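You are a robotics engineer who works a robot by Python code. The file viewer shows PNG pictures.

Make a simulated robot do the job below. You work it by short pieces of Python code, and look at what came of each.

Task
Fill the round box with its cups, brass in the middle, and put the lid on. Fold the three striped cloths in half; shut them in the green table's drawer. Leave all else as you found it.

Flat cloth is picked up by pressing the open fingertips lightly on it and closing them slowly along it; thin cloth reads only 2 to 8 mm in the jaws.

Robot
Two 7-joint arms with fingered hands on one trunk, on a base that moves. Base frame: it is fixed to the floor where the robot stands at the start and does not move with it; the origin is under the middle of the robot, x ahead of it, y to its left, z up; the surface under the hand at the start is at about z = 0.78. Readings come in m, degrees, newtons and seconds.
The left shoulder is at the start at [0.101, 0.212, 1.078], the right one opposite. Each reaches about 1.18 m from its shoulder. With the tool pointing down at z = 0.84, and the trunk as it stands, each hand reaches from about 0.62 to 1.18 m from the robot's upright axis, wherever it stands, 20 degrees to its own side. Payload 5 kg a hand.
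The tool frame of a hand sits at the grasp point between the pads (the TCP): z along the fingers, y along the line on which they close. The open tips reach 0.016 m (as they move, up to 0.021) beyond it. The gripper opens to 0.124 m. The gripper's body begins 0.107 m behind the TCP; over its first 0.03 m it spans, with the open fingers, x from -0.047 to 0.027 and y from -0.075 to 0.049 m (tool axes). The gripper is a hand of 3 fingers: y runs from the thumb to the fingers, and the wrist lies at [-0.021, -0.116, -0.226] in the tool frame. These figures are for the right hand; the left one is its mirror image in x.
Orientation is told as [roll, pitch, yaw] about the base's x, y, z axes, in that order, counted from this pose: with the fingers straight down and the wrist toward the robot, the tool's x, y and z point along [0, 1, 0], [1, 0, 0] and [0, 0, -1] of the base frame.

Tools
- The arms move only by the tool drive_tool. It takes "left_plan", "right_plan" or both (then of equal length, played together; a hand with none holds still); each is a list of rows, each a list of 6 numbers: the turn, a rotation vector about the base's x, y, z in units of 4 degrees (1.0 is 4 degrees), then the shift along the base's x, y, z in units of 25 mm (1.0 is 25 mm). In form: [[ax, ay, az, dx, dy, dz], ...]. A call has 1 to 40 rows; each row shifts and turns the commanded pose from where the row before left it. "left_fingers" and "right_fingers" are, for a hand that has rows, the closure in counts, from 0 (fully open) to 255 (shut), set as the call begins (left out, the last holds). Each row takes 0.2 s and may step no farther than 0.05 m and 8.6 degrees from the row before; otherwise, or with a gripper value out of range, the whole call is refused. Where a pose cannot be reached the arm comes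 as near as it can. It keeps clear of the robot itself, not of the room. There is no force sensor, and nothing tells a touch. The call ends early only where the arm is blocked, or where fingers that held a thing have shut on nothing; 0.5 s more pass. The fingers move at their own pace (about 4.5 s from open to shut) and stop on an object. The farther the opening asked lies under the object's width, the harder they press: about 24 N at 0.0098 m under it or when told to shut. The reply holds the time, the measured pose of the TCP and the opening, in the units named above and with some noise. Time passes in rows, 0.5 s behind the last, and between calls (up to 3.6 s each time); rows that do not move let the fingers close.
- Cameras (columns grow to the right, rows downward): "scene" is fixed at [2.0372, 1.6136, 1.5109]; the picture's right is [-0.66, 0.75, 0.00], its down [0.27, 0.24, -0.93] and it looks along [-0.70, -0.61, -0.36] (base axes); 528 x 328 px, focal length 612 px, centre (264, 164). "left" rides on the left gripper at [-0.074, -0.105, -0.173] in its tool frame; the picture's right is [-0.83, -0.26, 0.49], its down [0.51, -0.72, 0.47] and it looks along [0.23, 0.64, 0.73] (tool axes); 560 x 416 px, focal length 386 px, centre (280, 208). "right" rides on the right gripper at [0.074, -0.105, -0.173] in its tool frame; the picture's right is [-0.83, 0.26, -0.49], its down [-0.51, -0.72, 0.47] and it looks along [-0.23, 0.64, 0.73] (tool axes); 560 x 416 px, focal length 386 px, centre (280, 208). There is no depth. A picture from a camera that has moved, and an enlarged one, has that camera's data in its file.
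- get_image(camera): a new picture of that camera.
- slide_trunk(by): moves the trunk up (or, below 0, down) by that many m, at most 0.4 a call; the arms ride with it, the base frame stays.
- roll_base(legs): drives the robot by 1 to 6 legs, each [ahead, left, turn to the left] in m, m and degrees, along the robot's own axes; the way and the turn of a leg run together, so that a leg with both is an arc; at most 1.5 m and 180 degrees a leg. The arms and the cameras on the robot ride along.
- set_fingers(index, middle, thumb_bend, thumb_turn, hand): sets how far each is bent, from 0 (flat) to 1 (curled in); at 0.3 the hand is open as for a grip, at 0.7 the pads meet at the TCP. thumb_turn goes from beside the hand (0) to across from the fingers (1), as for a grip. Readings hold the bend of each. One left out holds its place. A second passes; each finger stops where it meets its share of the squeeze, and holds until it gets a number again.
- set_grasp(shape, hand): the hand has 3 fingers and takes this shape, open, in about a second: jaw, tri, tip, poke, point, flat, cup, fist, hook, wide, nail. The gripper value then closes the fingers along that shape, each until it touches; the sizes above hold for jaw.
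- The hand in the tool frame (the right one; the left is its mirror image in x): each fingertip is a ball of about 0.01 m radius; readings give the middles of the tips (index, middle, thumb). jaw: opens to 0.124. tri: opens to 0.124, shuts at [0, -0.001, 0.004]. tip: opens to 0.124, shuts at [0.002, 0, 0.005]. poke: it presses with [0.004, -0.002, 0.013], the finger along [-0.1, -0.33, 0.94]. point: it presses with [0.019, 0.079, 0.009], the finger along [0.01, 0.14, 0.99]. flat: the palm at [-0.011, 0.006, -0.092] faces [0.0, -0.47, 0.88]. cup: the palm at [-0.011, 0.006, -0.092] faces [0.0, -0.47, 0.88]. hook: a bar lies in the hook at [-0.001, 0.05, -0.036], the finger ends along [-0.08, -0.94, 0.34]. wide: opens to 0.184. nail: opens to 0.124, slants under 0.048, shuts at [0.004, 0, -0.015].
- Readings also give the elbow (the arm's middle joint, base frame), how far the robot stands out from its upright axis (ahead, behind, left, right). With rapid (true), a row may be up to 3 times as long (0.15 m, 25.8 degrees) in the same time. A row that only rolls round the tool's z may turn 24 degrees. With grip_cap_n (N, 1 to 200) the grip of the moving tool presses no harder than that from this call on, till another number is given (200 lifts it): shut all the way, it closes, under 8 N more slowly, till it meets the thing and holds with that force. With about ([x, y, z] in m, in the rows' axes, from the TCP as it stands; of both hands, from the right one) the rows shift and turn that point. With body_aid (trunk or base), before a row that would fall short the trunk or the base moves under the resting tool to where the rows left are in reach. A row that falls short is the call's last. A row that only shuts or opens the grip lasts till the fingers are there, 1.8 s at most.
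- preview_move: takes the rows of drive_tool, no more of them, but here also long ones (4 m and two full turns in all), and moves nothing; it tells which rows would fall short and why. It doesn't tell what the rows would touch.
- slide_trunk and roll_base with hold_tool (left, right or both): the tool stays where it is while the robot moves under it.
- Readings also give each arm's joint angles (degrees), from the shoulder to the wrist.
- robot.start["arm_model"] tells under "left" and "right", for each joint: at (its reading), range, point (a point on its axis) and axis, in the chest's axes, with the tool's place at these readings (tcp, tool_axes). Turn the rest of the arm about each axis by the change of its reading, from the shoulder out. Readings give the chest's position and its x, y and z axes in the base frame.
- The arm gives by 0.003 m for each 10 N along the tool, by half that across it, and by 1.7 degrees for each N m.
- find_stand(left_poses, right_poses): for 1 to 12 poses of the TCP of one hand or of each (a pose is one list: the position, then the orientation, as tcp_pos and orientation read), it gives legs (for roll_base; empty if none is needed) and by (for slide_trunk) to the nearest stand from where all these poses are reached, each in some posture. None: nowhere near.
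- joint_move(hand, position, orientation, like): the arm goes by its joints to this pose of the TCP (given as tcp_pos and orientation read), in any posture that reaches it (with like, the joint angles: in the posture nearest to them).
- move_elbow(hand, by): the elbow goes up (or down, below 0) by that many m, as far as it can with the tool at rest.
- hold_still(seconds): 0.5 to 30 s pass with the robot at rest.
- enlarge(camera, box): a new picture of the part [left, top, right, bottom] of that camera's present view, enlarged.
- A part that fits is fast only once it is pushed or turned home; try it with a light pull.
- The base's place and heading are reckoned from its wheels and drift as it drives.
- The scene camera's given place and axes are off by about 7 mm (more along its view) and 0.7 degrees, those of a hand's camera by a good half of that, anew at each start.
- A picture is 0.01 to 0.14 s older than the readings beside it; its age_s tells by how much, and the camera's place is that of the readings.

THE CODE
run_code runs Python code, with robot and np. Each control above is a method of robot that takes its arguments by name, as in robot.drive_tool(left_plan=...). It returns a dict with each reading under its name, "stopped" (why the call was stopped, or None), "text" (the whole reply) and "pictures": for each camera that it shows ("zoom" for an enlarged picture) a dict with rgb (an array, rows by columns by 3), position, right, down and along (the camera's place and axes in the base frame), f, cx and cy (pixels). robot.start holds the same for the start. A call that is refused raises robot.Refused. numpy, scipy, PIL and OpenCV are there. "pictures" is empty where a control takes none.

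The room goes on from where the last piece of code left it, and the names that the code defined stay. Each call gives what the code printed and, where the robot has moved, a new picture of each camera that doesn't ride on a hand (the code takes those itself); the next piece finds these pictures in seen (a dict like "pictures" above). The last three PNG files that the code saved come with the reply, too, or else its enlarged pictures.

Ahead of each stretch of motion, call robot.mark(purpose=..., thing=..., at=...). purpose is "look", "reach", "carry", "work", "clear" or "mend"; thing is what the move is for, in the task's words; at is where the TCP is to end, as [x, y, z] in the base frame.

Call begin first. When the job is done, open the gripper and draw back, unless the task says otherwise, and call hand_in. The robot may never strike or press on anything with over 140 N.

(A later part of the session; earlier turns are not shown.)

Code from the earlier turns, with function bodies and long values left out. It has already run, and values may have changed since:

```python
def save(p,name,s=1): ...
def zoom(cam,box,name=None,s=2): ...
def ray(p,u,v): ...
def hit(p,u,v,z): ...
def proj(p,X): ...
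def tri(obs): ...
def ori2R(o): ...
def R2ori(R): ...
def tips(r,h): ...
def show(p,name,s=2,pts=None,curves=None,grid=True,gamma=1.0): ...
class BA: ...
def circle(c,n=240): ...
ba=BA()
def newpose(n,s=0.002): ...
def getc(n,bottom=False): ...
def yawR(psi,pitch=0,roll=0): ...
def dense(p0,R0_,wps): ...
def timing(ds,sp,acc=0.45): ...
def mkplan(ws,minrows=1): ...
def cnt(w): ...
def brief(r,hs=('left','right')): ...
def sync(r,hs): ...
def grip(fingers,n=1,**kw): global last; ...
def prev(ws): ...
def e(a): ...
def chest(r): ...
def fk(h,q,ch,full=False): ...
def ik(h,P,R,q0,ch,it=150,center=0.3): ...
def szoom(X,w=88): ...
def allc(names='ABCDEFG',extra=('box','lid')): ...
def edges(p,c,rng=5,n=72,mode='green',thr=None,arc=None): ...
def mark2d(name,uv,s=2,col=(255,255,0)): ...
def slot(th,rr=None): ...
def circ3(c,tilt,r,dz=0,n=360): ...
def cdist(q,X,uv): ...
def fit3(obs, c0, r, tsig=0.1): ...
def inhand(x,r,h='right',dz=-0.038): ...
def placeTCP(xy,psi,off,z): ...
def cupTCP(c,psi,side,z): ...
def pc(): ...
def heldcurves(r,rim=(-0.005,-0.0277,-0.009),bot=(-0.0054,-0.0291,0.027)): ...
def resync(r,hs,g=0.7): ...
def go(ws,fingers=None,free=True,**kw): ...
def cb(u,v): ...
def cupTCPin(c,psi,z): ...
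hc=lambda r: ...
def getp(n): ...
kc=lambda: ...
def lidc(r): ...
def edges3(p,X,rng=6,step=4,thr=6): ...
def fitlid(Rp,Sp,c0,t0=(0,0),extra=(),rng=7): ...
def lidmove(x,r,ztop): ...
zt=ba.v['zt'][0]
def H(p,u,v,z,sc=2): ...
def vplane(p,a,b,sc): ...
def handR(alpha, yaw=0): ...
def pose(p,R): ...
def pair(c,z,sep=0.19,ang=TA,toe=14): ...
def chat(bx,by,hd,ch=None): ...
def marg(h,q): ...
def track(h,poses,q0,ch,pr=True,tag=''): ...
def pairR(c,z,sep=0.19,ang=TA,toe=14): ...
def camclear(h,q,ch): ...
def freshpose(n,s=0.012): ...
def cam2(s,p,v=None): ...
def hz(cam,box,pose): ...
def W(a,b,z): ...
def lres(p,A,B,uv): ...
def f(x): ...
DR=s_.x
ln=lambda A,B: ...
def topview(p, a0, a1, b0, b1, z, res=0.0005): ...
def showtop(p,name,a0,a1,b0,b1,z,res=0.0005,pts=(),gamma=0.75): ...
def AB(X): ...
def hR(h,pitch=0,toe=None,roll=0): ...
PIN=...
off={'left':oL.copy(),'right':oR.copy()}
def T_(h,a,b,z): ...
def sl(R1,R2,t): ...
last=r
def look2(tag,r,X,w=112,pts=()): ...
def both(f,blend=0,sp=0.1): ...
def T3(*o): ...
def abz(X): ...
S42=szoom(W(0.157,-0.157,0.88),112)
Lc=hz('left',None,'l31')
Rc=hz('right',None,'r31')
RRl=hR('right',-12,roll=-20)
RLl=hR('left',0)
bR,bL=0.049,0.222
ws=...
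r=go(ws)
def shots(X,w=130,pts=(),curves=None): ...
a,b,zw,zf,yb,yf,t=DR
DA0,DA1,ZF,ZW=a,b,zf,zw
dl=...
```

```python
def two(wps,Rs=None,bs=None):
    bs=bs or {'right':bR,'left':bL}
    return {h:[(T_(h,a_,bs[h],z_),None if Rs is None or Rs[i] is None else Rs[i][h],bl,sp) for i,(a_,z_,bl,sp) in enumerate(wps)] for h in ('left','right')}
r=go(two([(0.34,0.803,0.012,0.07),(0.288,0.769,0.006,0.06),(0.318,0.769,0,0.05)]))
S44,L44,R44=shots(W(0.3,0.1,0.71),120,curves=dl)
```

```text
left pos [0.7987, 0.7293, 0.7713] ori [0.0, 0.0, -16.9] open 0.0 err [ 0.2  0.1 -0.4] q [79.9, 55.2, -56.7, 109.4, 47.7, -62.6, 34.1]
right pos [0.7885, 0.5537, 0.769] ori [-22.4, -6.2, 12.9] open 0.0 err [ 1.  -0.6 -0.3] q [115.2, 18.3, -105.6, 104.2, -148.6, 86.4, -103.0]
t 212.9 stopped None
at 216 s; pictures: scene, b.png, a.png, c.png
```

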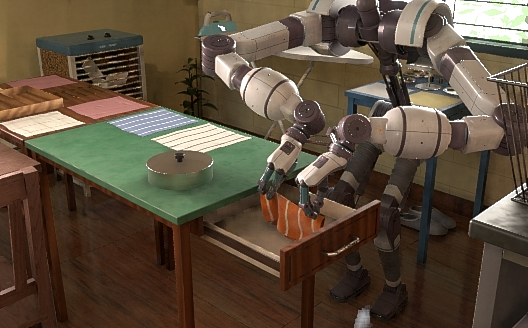

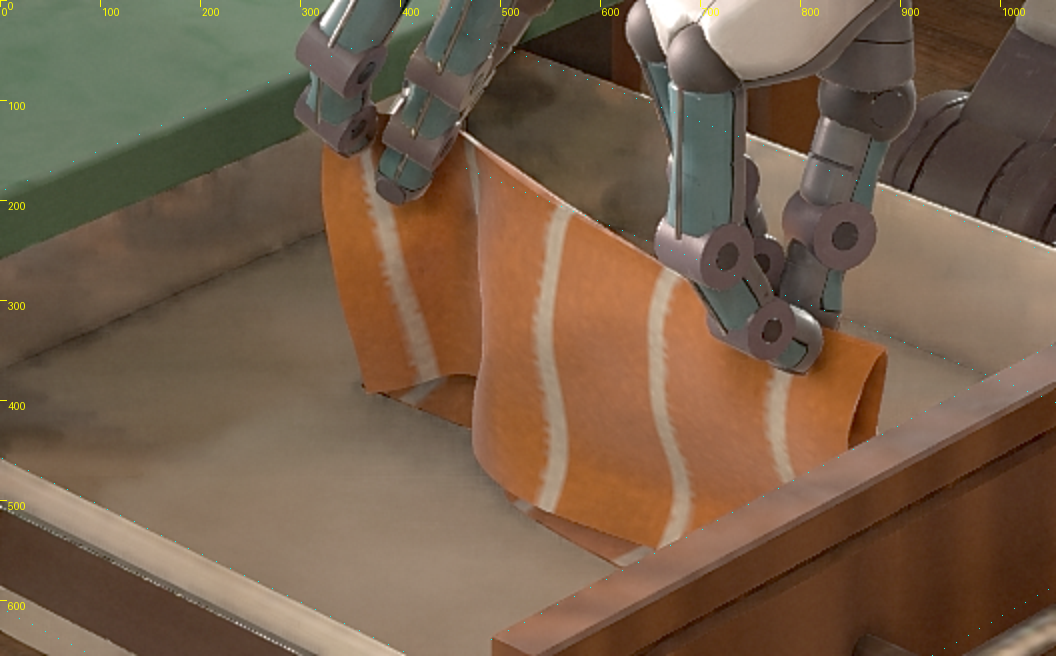

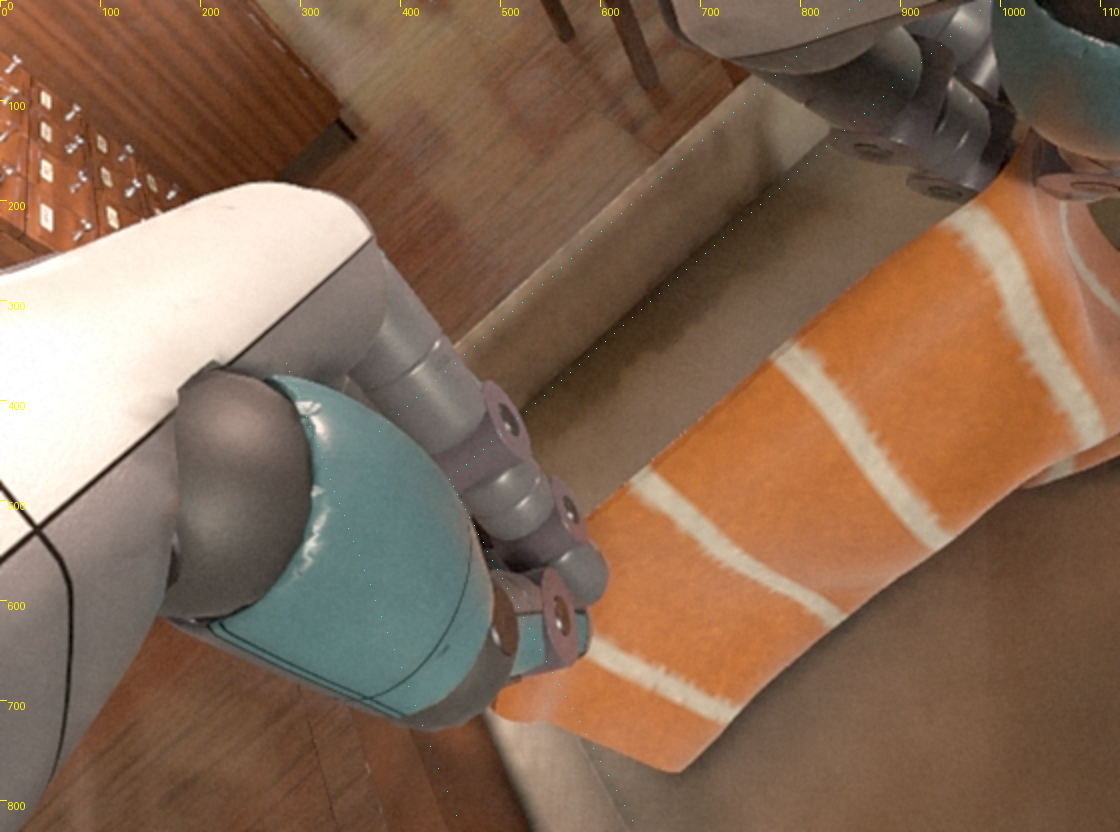

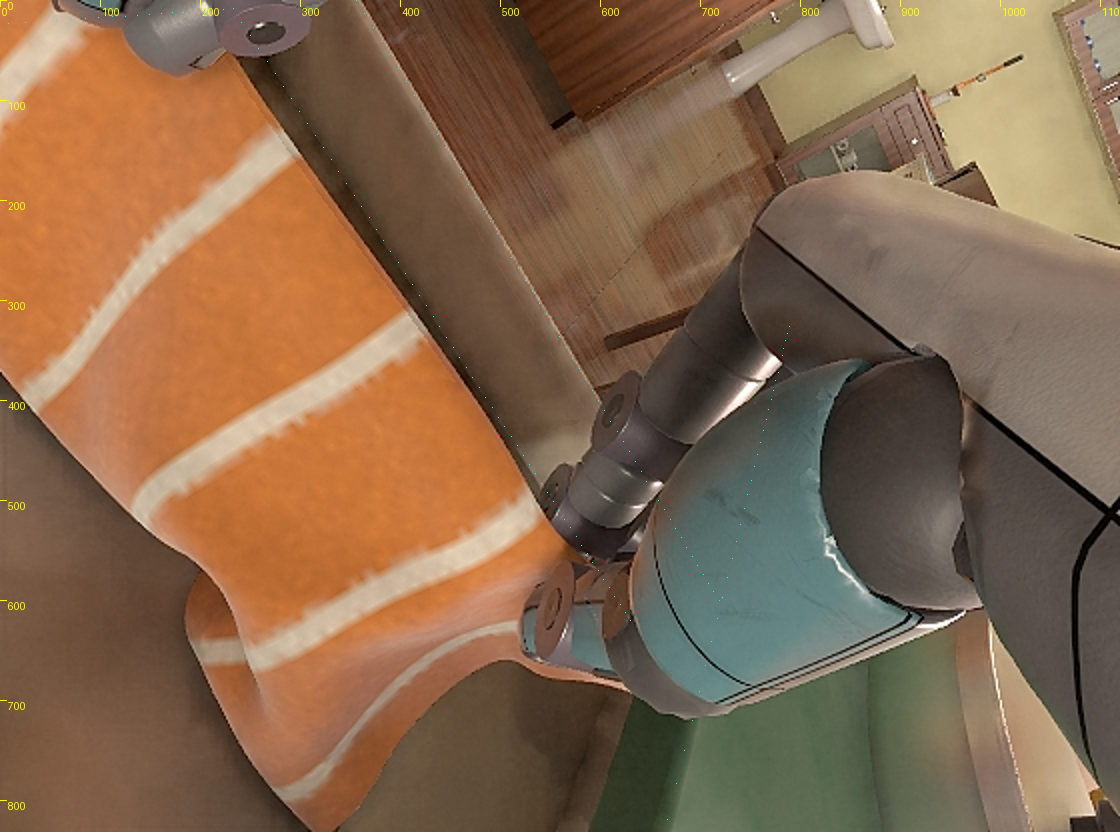

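```python
RRe=hR('right',-14,toe=2,roll=-10)
Rs=[None,{'left':RLl,'right':sl(RRl,RRe,0.6)},{'left':RLl,'right':RRe}]
ws=two([(0.308,0.752,0.008,0.05),(0.255,0.706,0.02,0.07),(0.213,0.677,0,0.05)],Rs)
rp=prev(ws)
r=go(ws,free=False)
S45,L45,R45=shots(W(0.27,0.1,0.69),120,curves=dl)
```

```text
every row is in reach
left fingertips at the last pose, as now bent (base frame): [[0.691, 0.728, 0.676], [0.704, 0.75, 0.674], [0.686, 0.742, 0.677]]
right fingertips at the last pose, as now bent (base frame): [[0.689, 0.569, 0.671], [0.686, 0.544, 0.677], [0.672, 0.56, 0.671]]
left pos [0.6933, 0.736, 0.6795] ori [0.1, -0.1, -16.9] open 0.0 err [-0.4  0.2 -0.2] q [67.3, 62.0, -59.2, 118.9, 35.2, -55.2, 44.1]
right pos [0.6826, 0.5609, 0.6779] ori [-11.2, -13.3, 1.1] open 0.0 err [-0.1  0.   0.6] q [111.5, 15.4, -118.1, 112.9, -158.5, 93.1, -70.4]
t 224.0 stopped None
at 224 s; pictures: scene, b.png, a.png, c.png
```

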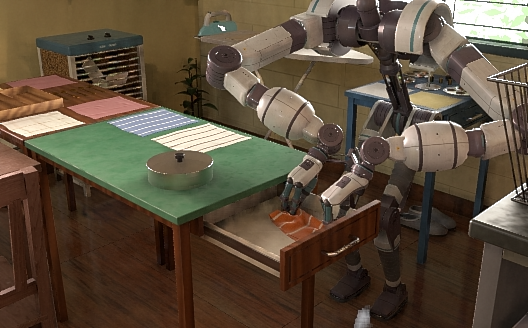

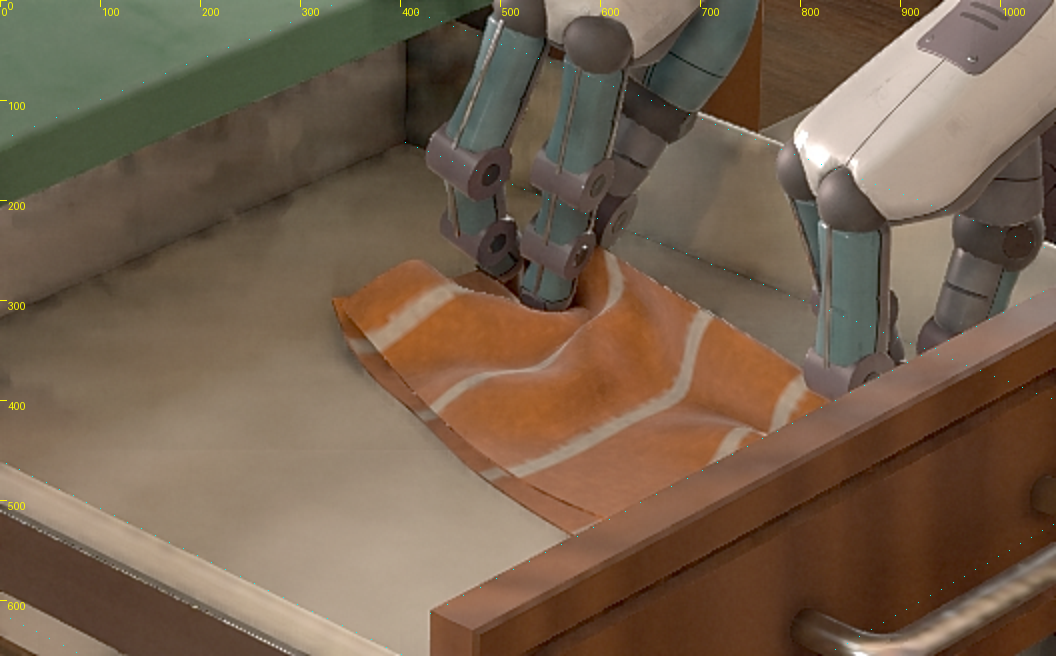

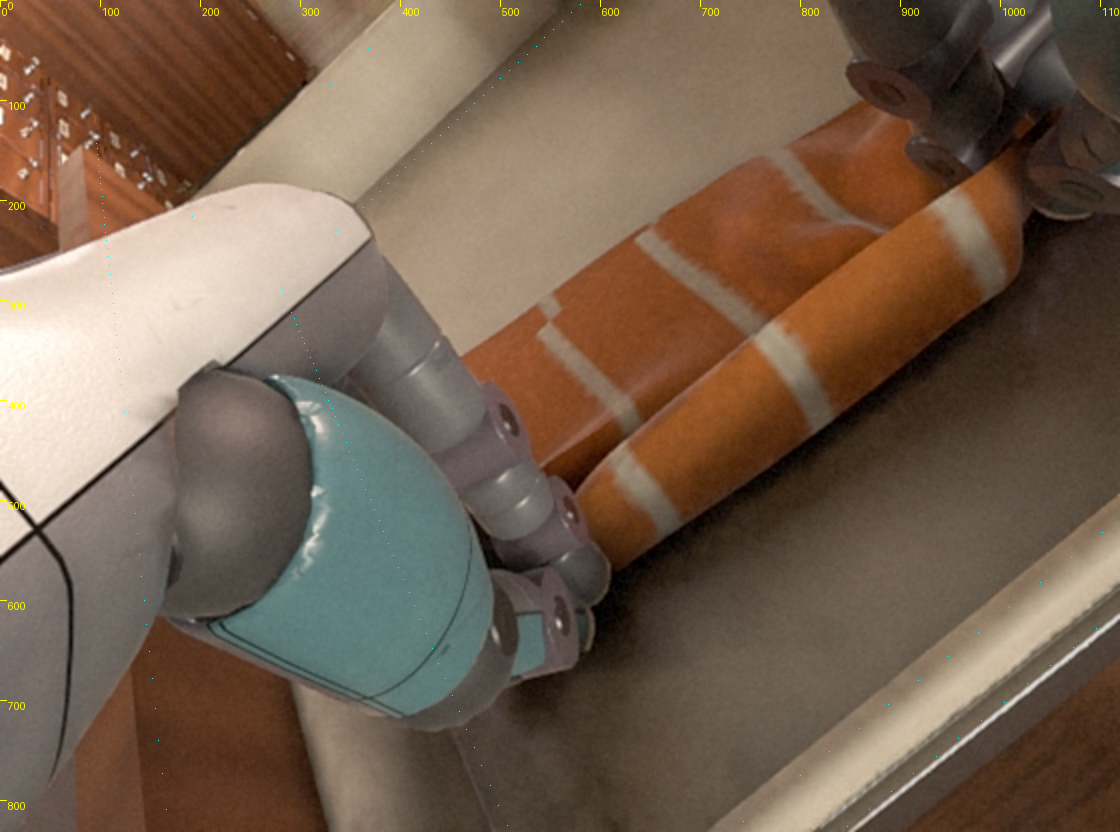

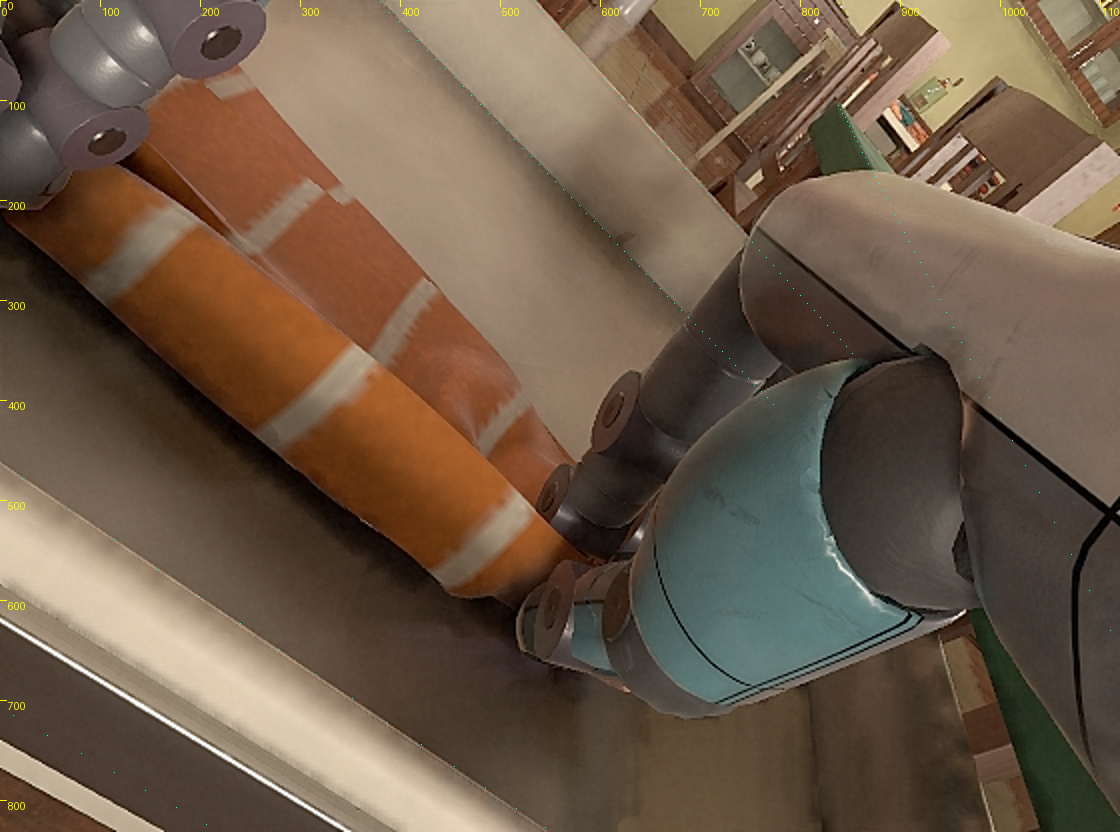

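```python
hem=[AB(H(S45,u,v,ZF+0.003)) for u,v in [(333,299),(362,345),(428,418),(490,475),(570,533)]]; print(np.round(hem,3))
r=go(two([(0.191,0.675,0,0.035)]),free=False)
robot.mark(purpose='clear',thing='orange striped cloth',at=T_('left',0.2,bL,0.83).tolist())
r=grip({'left':cnt(0.026),'right':cnt(0.026)})
r=go(two([(0.187,0.70,0.01,0.05),(0.19,0.80,0,0.12)],[None,{'left':hR('left'),'right':hR('right',-6,toe=10,roll=-4)}]))
S46,L46,R46=shots(W(0.27,0.1,0.69),120,curves=dl)
```

```text
[[ 0.251 -0.014]
 [ 0.271  0.019]
 [ 0.295  0.074]
 [ 0.311  0.118]
 [ 0.323  0.164]]
left pos [0.671, 0.7378, 0.6777] ori [0.1, -0.2, -16.9] open 0.0 err [-0.8  0.6 -0. ] q [65.2, 63.7, -59.0, 121.5, 33.2, -54.9, 46.1]
right pos [0.661, 0.5624, 0.6758] ori [-10.8, -13.8, 1.1] open 0.0 err [0.2 0.1 0.5] q [112.1, 14.2, -120.3, 115.0, -158.6, 94.9, -67.0]
t 225.3 stopped None
left pos [0.672, 0.7373, 0.6774] ori [0.1, 0.0, -16.9] open 0.0256 err [ 0.2  0.1 -0.3] q [65.3, 63.7, -59.0, 121.5, 33.4, -55.0, 46.0]
right pos [0.6643, 0.5617, 0.6759] ori [-10.7, -13.0, 0.5] open 0.0262 err [ 3.5 -0.6  0.6] q [112.2, 14.4, -119.7, 114.6, -157.5, 94.5, -67.4]
t 227.4 stopped None
 tips [[-0.0086, 0.0217, 0.005], [0.0151, 0.0218, 0.005], [0.0004, -0.024, 0.0034]]
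 tips [[0.0085, 0.0228, 0.0051], [-0.0163, 0.0228, 0.0058], [0.0002, -0.0231, 0.0043]]
left pos [0.6704, 0.7381, 0.8028] ori [0.1, -0.1, -16.8] open 0.0256 err [-0.4  0.9  0.1] q [74.0, 67.6, -54.5, 129.1, 45.7, -64.4, 44.3]
right pos [0.6595, 0.5622, 0.8007] ori [-5.1, -5.2, 6.7] open 0.0256 err [-0.3 -0.1  0.4] q [122.2, 22.9, -110.4, 124.1, -143.4, 85.5, -77.6]
t 229.7 stopped None
at 230 s; pictures: scene, b.png, a.png, c.png
```

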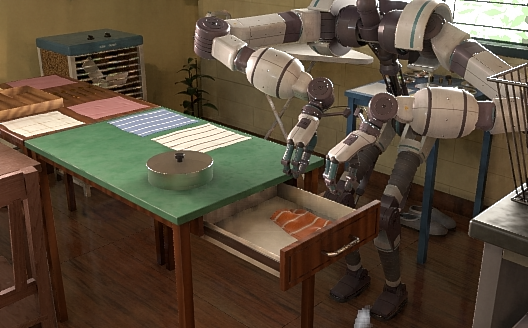

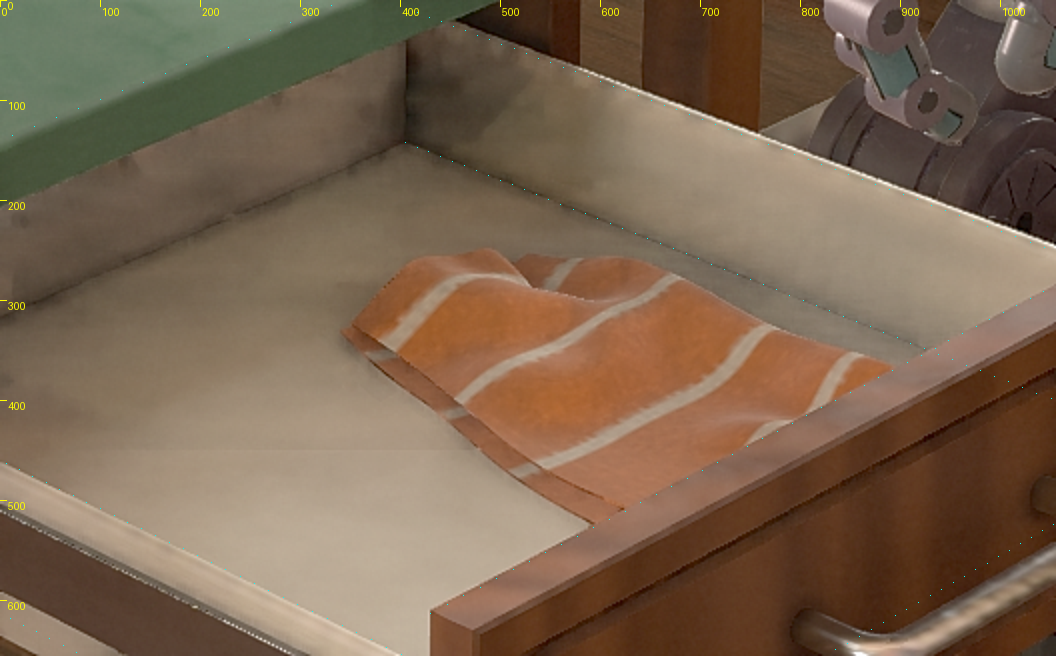

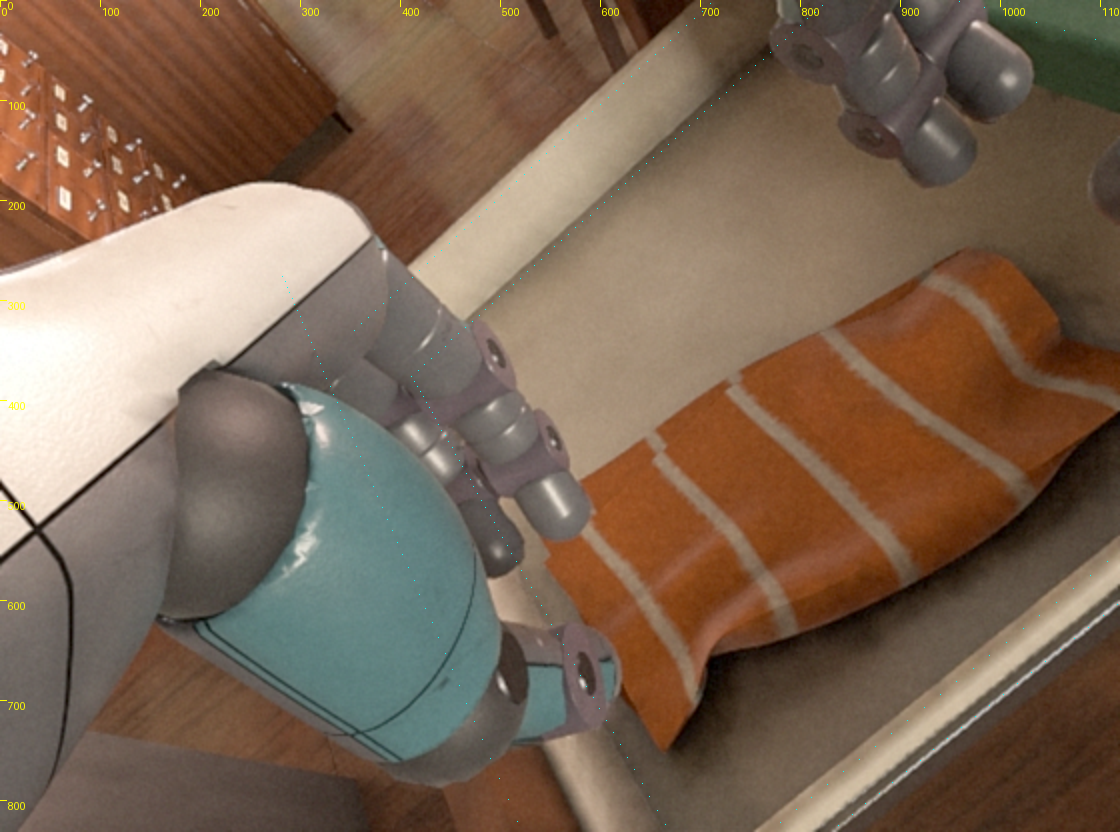

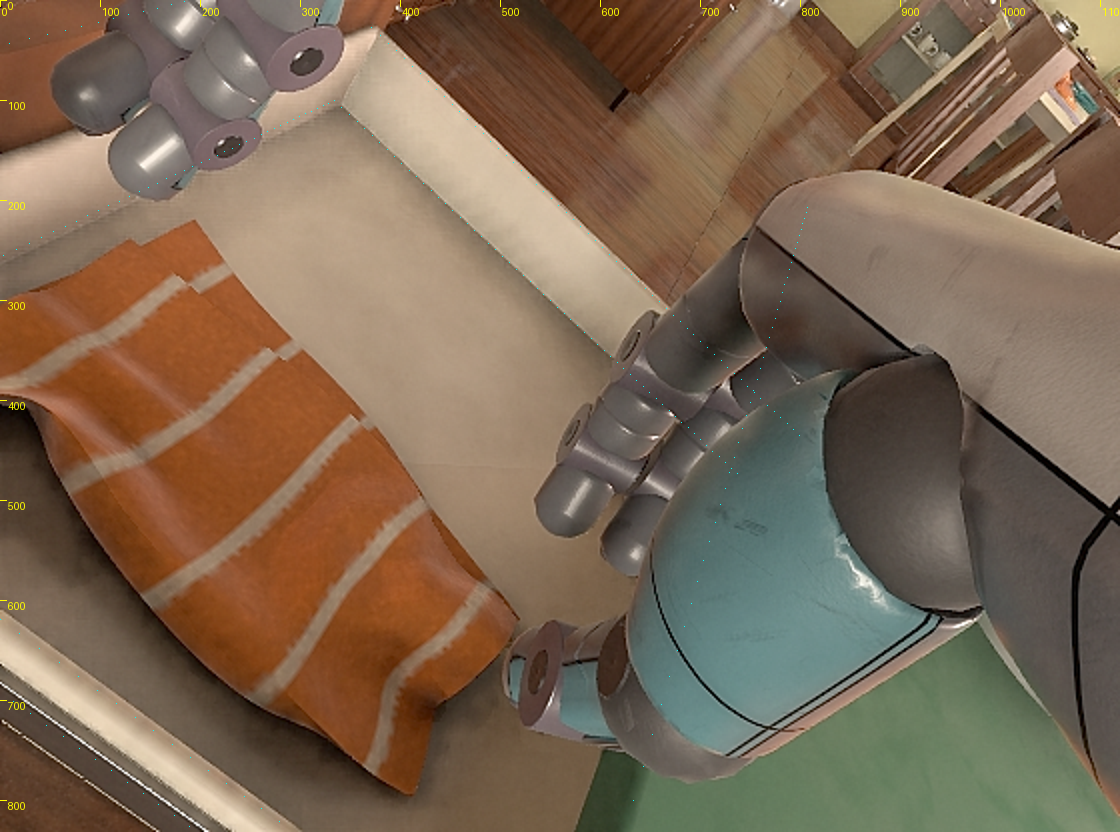

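```python
showtop(R46,'a.png',0.10,0.40,-0.08,0.30,ZF+0.004,res=0.0005)
for n,o in dict(cornerR_hem=[(S46,341,331),(R46,518,622)],s5hem=[(S46,385,345),(R46,483,588),(L46,930,278)],s4fold=[(S46,675,277),(R46,258,698),(L46,1025,497)],s3fold=[(S46,765,326),(R46,148,603),(L46,908,582)],s2fold=[(S46,852,354),(R46,68,490),(L46,788,632)],s5fold=[(S46,572,260),(R46,372,768)],hump=[(S46,487,248),(L46,1057,322)],s5hump=[(S46,490,275),(L46,1005,345)]).items():
    X,er=T3(*o); print(n,abz(X),er)
```

```text
cornerR_hem [0.2692 0.0068 0.6563] [0.6 0.6]
s5hem [0.2719 0.0316 0.6596] [0.3 2.4 2.5]
s4fold [0.1707 0.0841 0.6669] [3.8 2.4 3.5]
s3fold [0.1752 0.134  0.6656] [6.9 3.1 5.6]
s2fold [0.1852 0.18   0.6751] [6.2 3.3 6.1]
s5fold [0.1749 0.0336 0.6603] [0.3 0.3]
hump [0.2122 0.0272 0.6749] [1.3 1.3]
s5hump [0.2225 0.0413 0.6708] [4.1 4.1]
at 230 s; pictures: a.png
```

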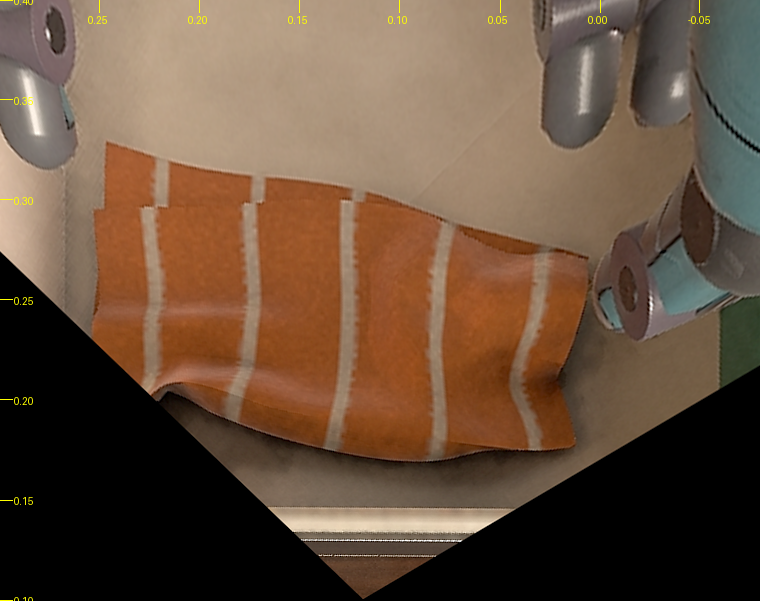

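```python
robot.mark(purpose='work',thing='orange striped cloth',at=T_('left',0.28,0.222,0.672).tolist())
RS={'left':hR('left',toe=10),'right':hR('right',toe=10)}
ws={'left':[(T_('left',0.24,0.224,0.70),RS['left'],0.015,0.1),(T_('left',0.24,0.224,0.6705),None,0,0.03)],
    'right':[(T_('right',0.222,0.05,0.70),RS['right'],0.015,0.1),(T_('right',0.222,0.05,0.6705),None,0,0.03)]}
r=go(ws,{'left':cnt(0.014),'right':cnt(0.014)},free=False)
S47,L47,R47=shots(W(0.27,0.1,0.69),120)
```

```text
left pos [0.7206, 0.7352, 0.6758] ori [-0.1, -0.1, -13.7] open 0.0134 err [-0.2 -0.9  2.6] q [67.9, 59.0, -58.2, 115.3, 34.7, -57.0, 45.1]
right pos [0.6917, 0.5617, 0.6714] ori [0.1, -0.2, 6.3] open 0.013 err [-0.1  0.4  0.6] q [112.1, 23.7, -113.6, 111.7, -149.7, 71.3, -78.7]
t 232.8 stopped None
!! left off by [-0.0002 -0.0009  0.0026] ["left joints allow a turn about the tool's z of: [210.0, -80.0]", "right joints allow a turn about the tool's z of: [320.0, -70.0]"]
at 233 s; pictures: scene, b.png, a.png, c.png
```

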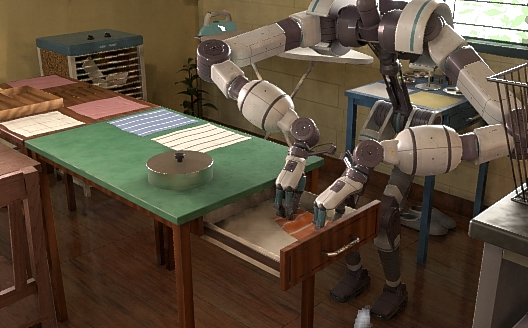

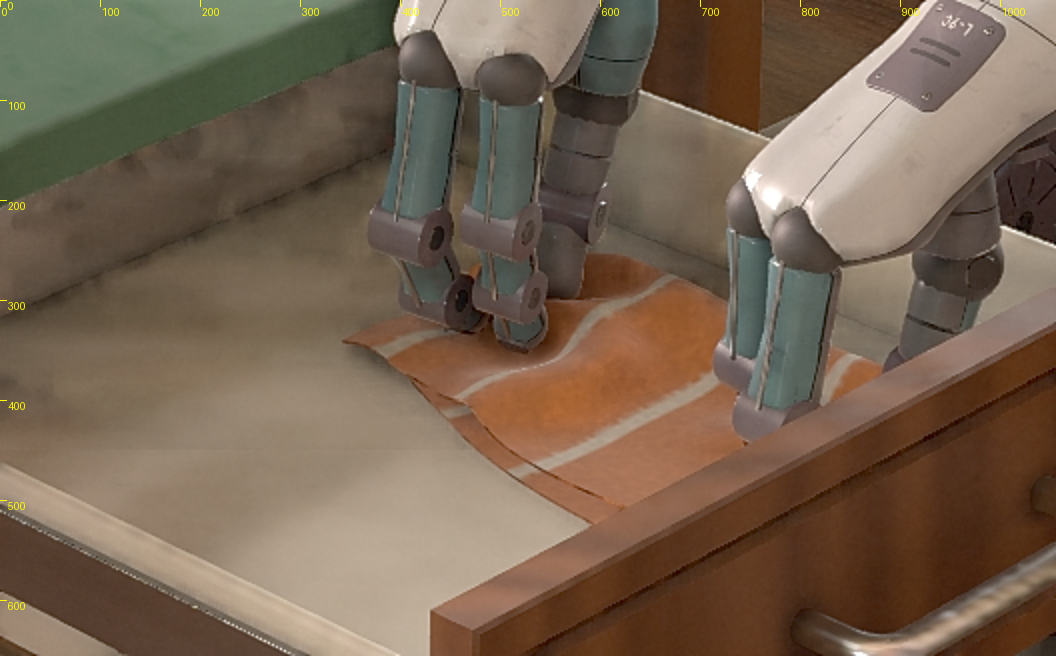

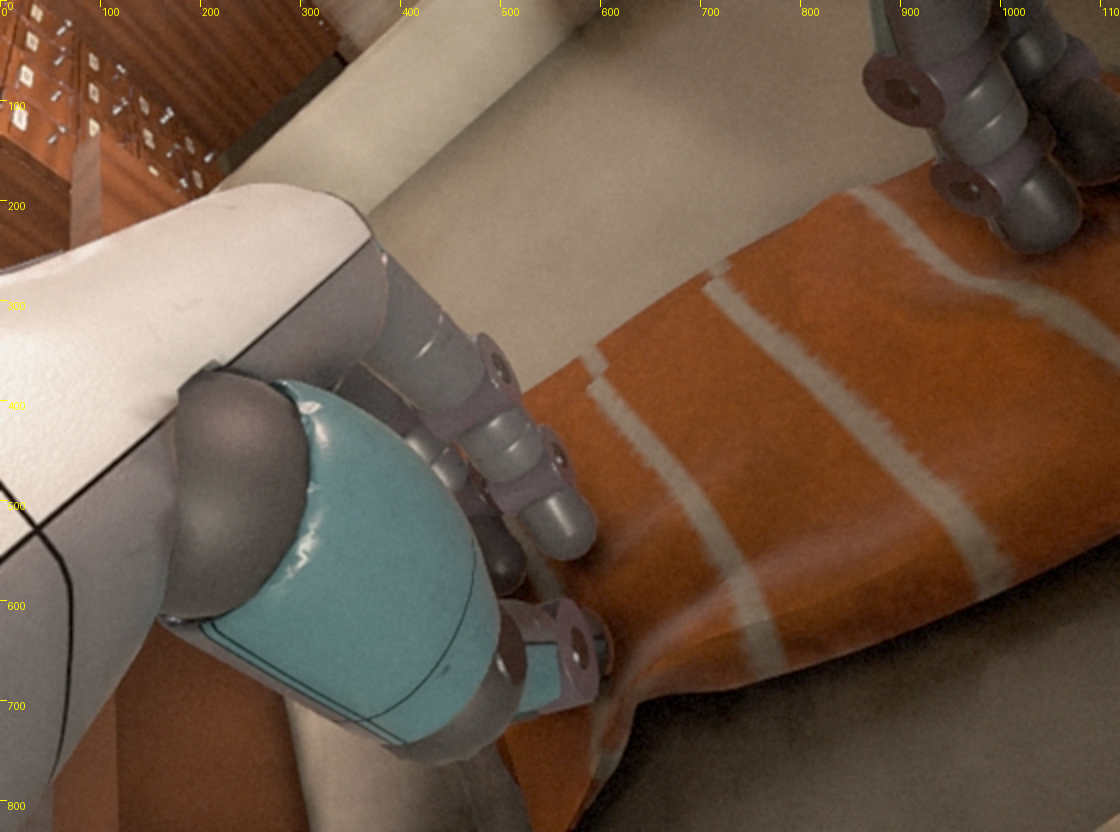

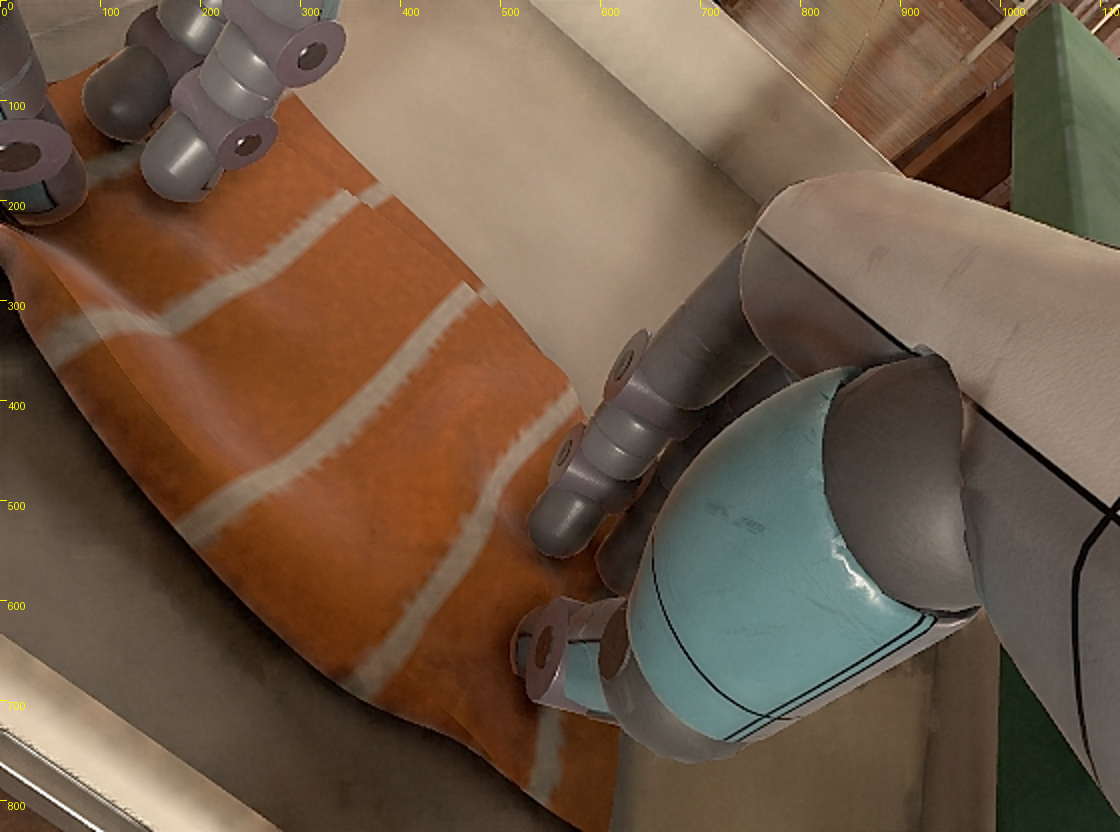

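```python
ws={'left':[(T_('left',0.265,0.224,0.6712),None,0,0.02)],'right':[(T_('right',0.243,0.05,0.6685),None,0,0.02)]}
r=go(ws,{'right':cnt(0.054)},free=False,minrows=8)
S48,L48,R48=shots(W(0.27,0.1,0.69),120)
showtop(R48,'b.png',0.10,0.40,-0.08,0.30,ZF+0.004,res=0.0005)
```

```text
left pos [0.7446, 0.7339, 0.6762] ori [-0.1, -0.1, -13.7] open 0.0134 err [-1.1 -0.6  2.3] q [70.2, 57.1, -58.9, 112.0, 36.2, -56.7, 43.3]
right pos [0.7121, 0.56, 0.6698] ori [0.1, -0.1, 6.3] open 0.0536 err [-0.6 -0.   1. ] q [112.2, 23.6, -113.3, 109.0, -148.6, 69.1, -80.5]
t 235.0 stopped None
!! left off by [-0.0011 -0.0006  0.0023] ["left joints allow a turn about the tool's z of: [210.0, -80.0]", "right joints allow a turn about the tool's z of: [60.0, -70.0]"]
at 235 s; pictures: scene, a.png, c.png, b.png
```

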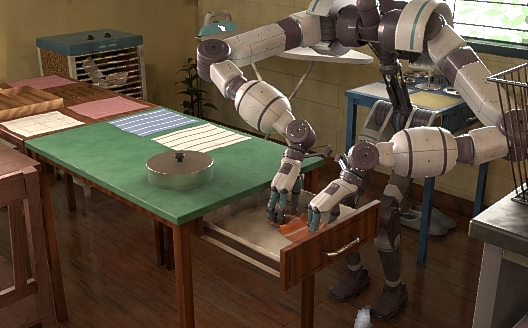

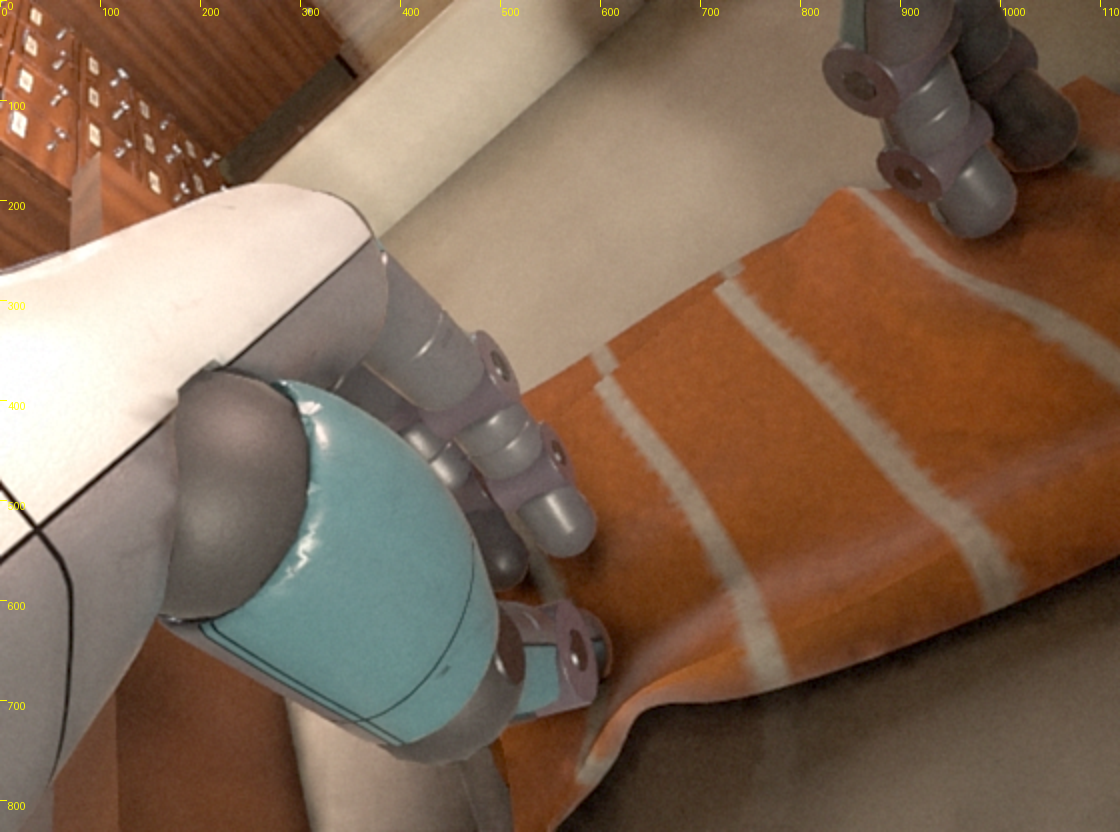

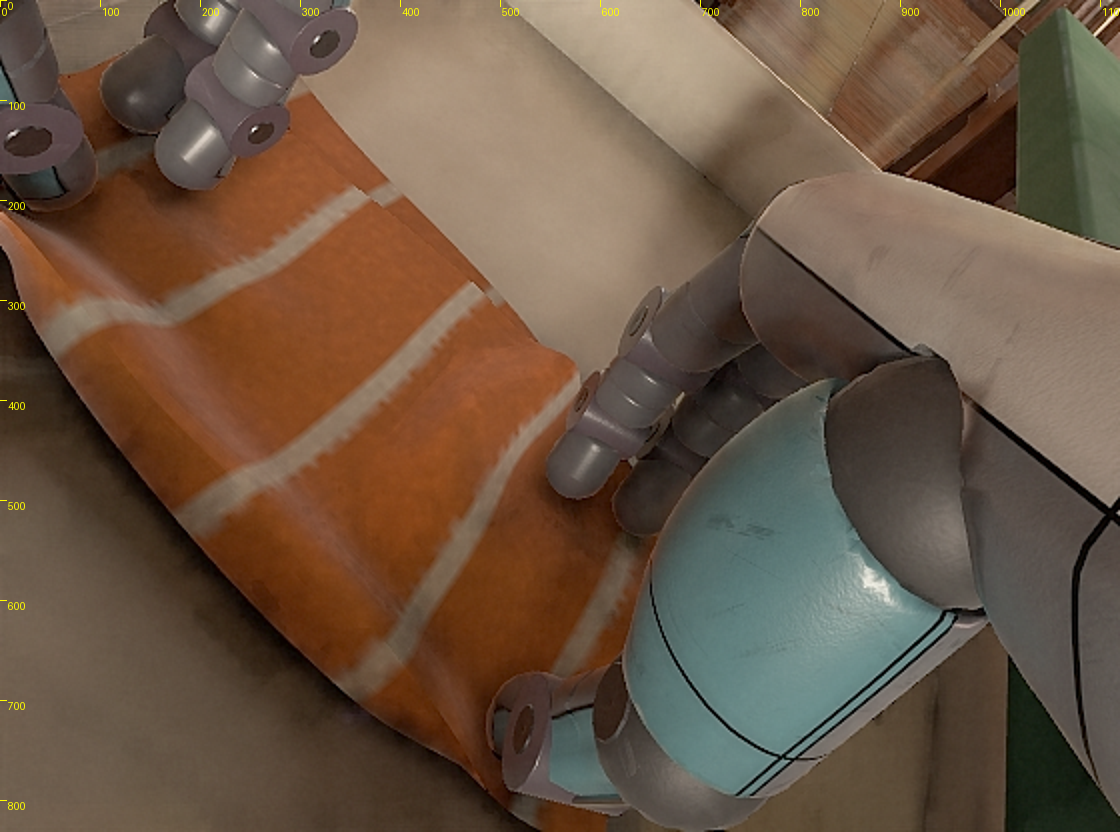

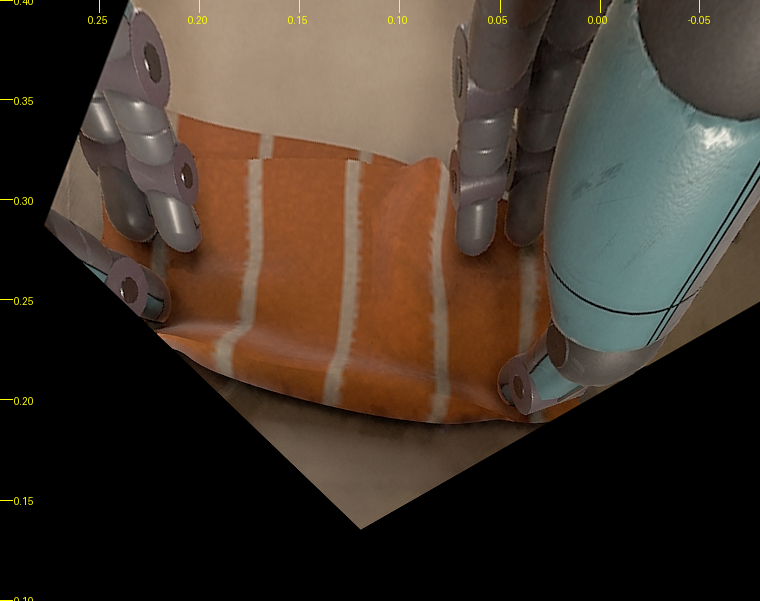

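```python
TOE=10
for nm in ('cr','bl'):
    seq={}
    for h,bd in (('left',0.222),('right',0.049)):
        a_,b_=PIN[nm][h]
        seq[h]=[(T_(h,0.25,bd,0.86),hR(h)),(T_(h,a_,b_,0.85),hR(h)),(T_(h,a_,b_,0.792),hR(h)),(T_(h,a_+0.025,b_,0.792),hR(h)),(T_(h,a_+0.04,b_,0.96),hR(h)),(T_(h,0.45,bd,0.95),hR(h)),(T_(h,0.46,bd,0.79),hR(h)),(T_(h,0.33,bd,0.678),hR(h))]
    rp=prev(seq)
    if nm=='cr':
        track('left',seq['left'],last['left_joint angles'],chest(last)); track('right',seq['right'],last['right_joint angles'],chest(last))
```

```text
every row is in reach
left fingertips at the last pose, as now bent (base frame): [[0.825, 0.716, 0.676], [0.832, 0.739, 0.676], [0.793, 0.732, 0.677]]
right fingertips at the last pose, as now bent (base frame): [[0.835, 0.567, 0.673], [0.838, 0.542, 0.673], [0.762, 0.549, 0.675]]
   left [0.73 0.73 0.86] [ 85  63 -56 123  52 -71  44] e0.000 0 m21:j4 elbow [0.34 1.12 1.03]
   left [0.6  0.15 0.85] [  98   -5  -81  103   30 -102   81] e0.000 0 m12:j6 elbow [0.56 0.63 0.98]
   left [0.6  0.15 0.79] [ 99  -4 -88 101  31 -96  86] e0.000 0 m19:j2 elbow [0.57 0.64 0.98]
   left [0.63 0.15 0.79] [102  -4 -90  98  33 -92  86] e0.000 0 m19:j2 elbow [0.58 0.64 1.  ]
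   left [0.64 0.15 0.96] [119  -4 -85  99  51 -95  86] e0.000 0 m18:j2 elbow [0.6  0.64 1.14]
   left [0.93 0.72 0.95] [115  48 -78  91  67 -65  32] e0.000 0 m50:j6 elbow [0.48 1.04 1.13]
   left [0.94 0.72 0.79] [103  46 -79  87  58 -54  33] e0.000 0 m57:j4 elbow [0.47 1.03 1.05]
   left [0.81 0.73 0.68] [ 90  55 -79 103  42 -50  47] e0.000 0 m41:j4 elbow [0.39 1.08 1.01]
   right [0.72 0.56 0.86] [ 124   28 -102  117 -132   77  -89] e0.000 0 m26:j4 elbow [0.57 0.09 1.17]
   right [ 0.59 -0.03  0.85] [ 119  102 -100  124 -110   44 -157] e0.000 0 m14:j7 elbow [ 0.06 -0.19  1.16]
   right [ 0.59 -0.03  0.79] [ 104   99  -94  122 -117   36 -151] e0.000 0 m20:j7 elbow [ 0.08 -0.19  1.17]
   right [ 0.61 -0.03  0.79] [  97   96  -86  119 -116   36 -151] e0.000 0 m20:j7 elbow [ 0.11 -0.19  1.17]
   right [ 0.63 -0.03  0.96] [ 102   99  -69  120  -98   54 -161] e0.000 0 m11:j7 elbow [ 0.09 -0.19  1.19]
   right [0.92 0.55 0.95] [ 117   22  -81   87 -127   77 -121] e0.000 0 m37:j5 elbow [0.58 0.13 1.13]
   right [0.93 0.55 0.79] [ 113   21  -94   82 -132   63 -114] e0.000 0 m32:j5 elbow [0.58 0.14 1.08]
   right [0.8  0.55 0.68] [ 107   24 -103   98 -146   65  -95] e0.000 0 m18:j5 elbow [0.56 0.12 1.04]
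left hand would fall short: row 2, 3, 4, 5, 6 (row 2: joint 2 at its end (1 is at the shoulder); short by 0.133 m and 0.0 degrees; another posture of the arm reaches the last pose; with body_aid the robot looks for a place from which the rows are in reach)
right hand would fall short: row 2, 3, 4, 5, 6 (row 2: joint 7 at its end (1 is at the shoulder); short by 0.2 m and 1.0 degrees; another posture of the arm reaches the last pose; with body_aid the robot looks for a place from which the rows are in reach)
left fingertips at the last pose, as now bent (base frame): [[0.825, 0.716, 0.676], [0.832, 0.739, 0.676], [0.793, 0.732, 0.677]]
right fingertips at the last pose, as now bent (base frame): [[0.835, 0.567, 0.673], [0.838, 0.542, 0.673], [0.762, 0.549, 0.675]]
at 235 s; pictures: scene
```

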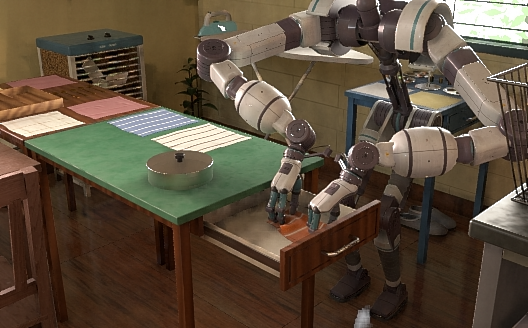

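```python
robot.mark(purpose='clear',thing='orange striped cloth',at=T_('left',0.23,0.224,0.81).tolist())
resync(last,['left','right'],0)
r=go({'left':[(T_('left',0.262,0.224,0.70),None,0.01,0.06),(T_('left',0.225,0.224,0.815),hR('left'),0,0.14)],'right':[(T_('right',0.243,0.05,0.70),None,0.01,0.06),(T_('right',0.225,0.05,0.815),hR('right'),0,0.14)]},{'left':cnt(0.052),'right':cnt(0.052)})
R49=hz('right',None,'r31'); L49=hz('left',None,'l31'); S49=szoom(W(0.27,0.1,0.69),120)
robot.mark(purpose='reach',thing='cream striped cloth',at=T_('left',*PIN['cr']['left'],0.794).tolist())
r=go({h:[(T_(h,0.2,b0-0.06,0.875),None,0.04,0.2),(T_(h,PIN['cr'][h][0],PIN['cr'][h][1]+0.03,0.87),None,0.03,0.22),(T_(h,*PIN['cr'][h],0.822),None,0,0.1)] for h,b0 in (('left',0.226),('right',0.048))})
print(r['left_elbow'],r['right_elbow'])
cpts=[np.r_[ba.v[n],zt+.002] for n in ('crFL','crFR','crs4')]+[W(*PIN['cr'][h],zt+.002) for h in PIN['cr']]
K2=look2('50',r,W(0.157,-0.45,0.81),w=100,pts=cpts)
```

```text
left pos [0.7055, 0.7371, 0.8178] ori [-0.1, 0.0, -13.6] open 0.0508 err [-0.3  0.1  0.1] q [77.0, 64.1, -53.9, 125.2, 46.7, -68.0, 44.8]
right pos [0.6943, 0.5606, 0.8142] ori [0.1, -0.2, 6.3] open 0.0522 err [-0.4 -0.5 -1.1] q [123.4, 26.3, -107.7, 119.4, -136.1, 76.0, -82.6]
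t 237.5 stopped None
left pos [0.6034, 0.153, 0.8253] ori [0.2, 0.0, -13.8] open 0.0508 err [-0.1 -1.3  0.6] q [104.6, -4.3, -89.5, 102.1, 36.0, -95.6, 88.3]
right pos [0.5896, -0.0255, 0.8234] ori [0.0, -0.2, 6.5] open 0.0522 err [-0.1 -0.1  1.1] q [134.1, 102.2, -115.7, 123.0, -113.2, 44.3, -157.9]
t 242.0 stopped None
[0.583, 0.6341, 1.0201] [0.061, -0.189, 1.1338]
at 242 s; pictures: scene, a.png, c.png, b.png
```

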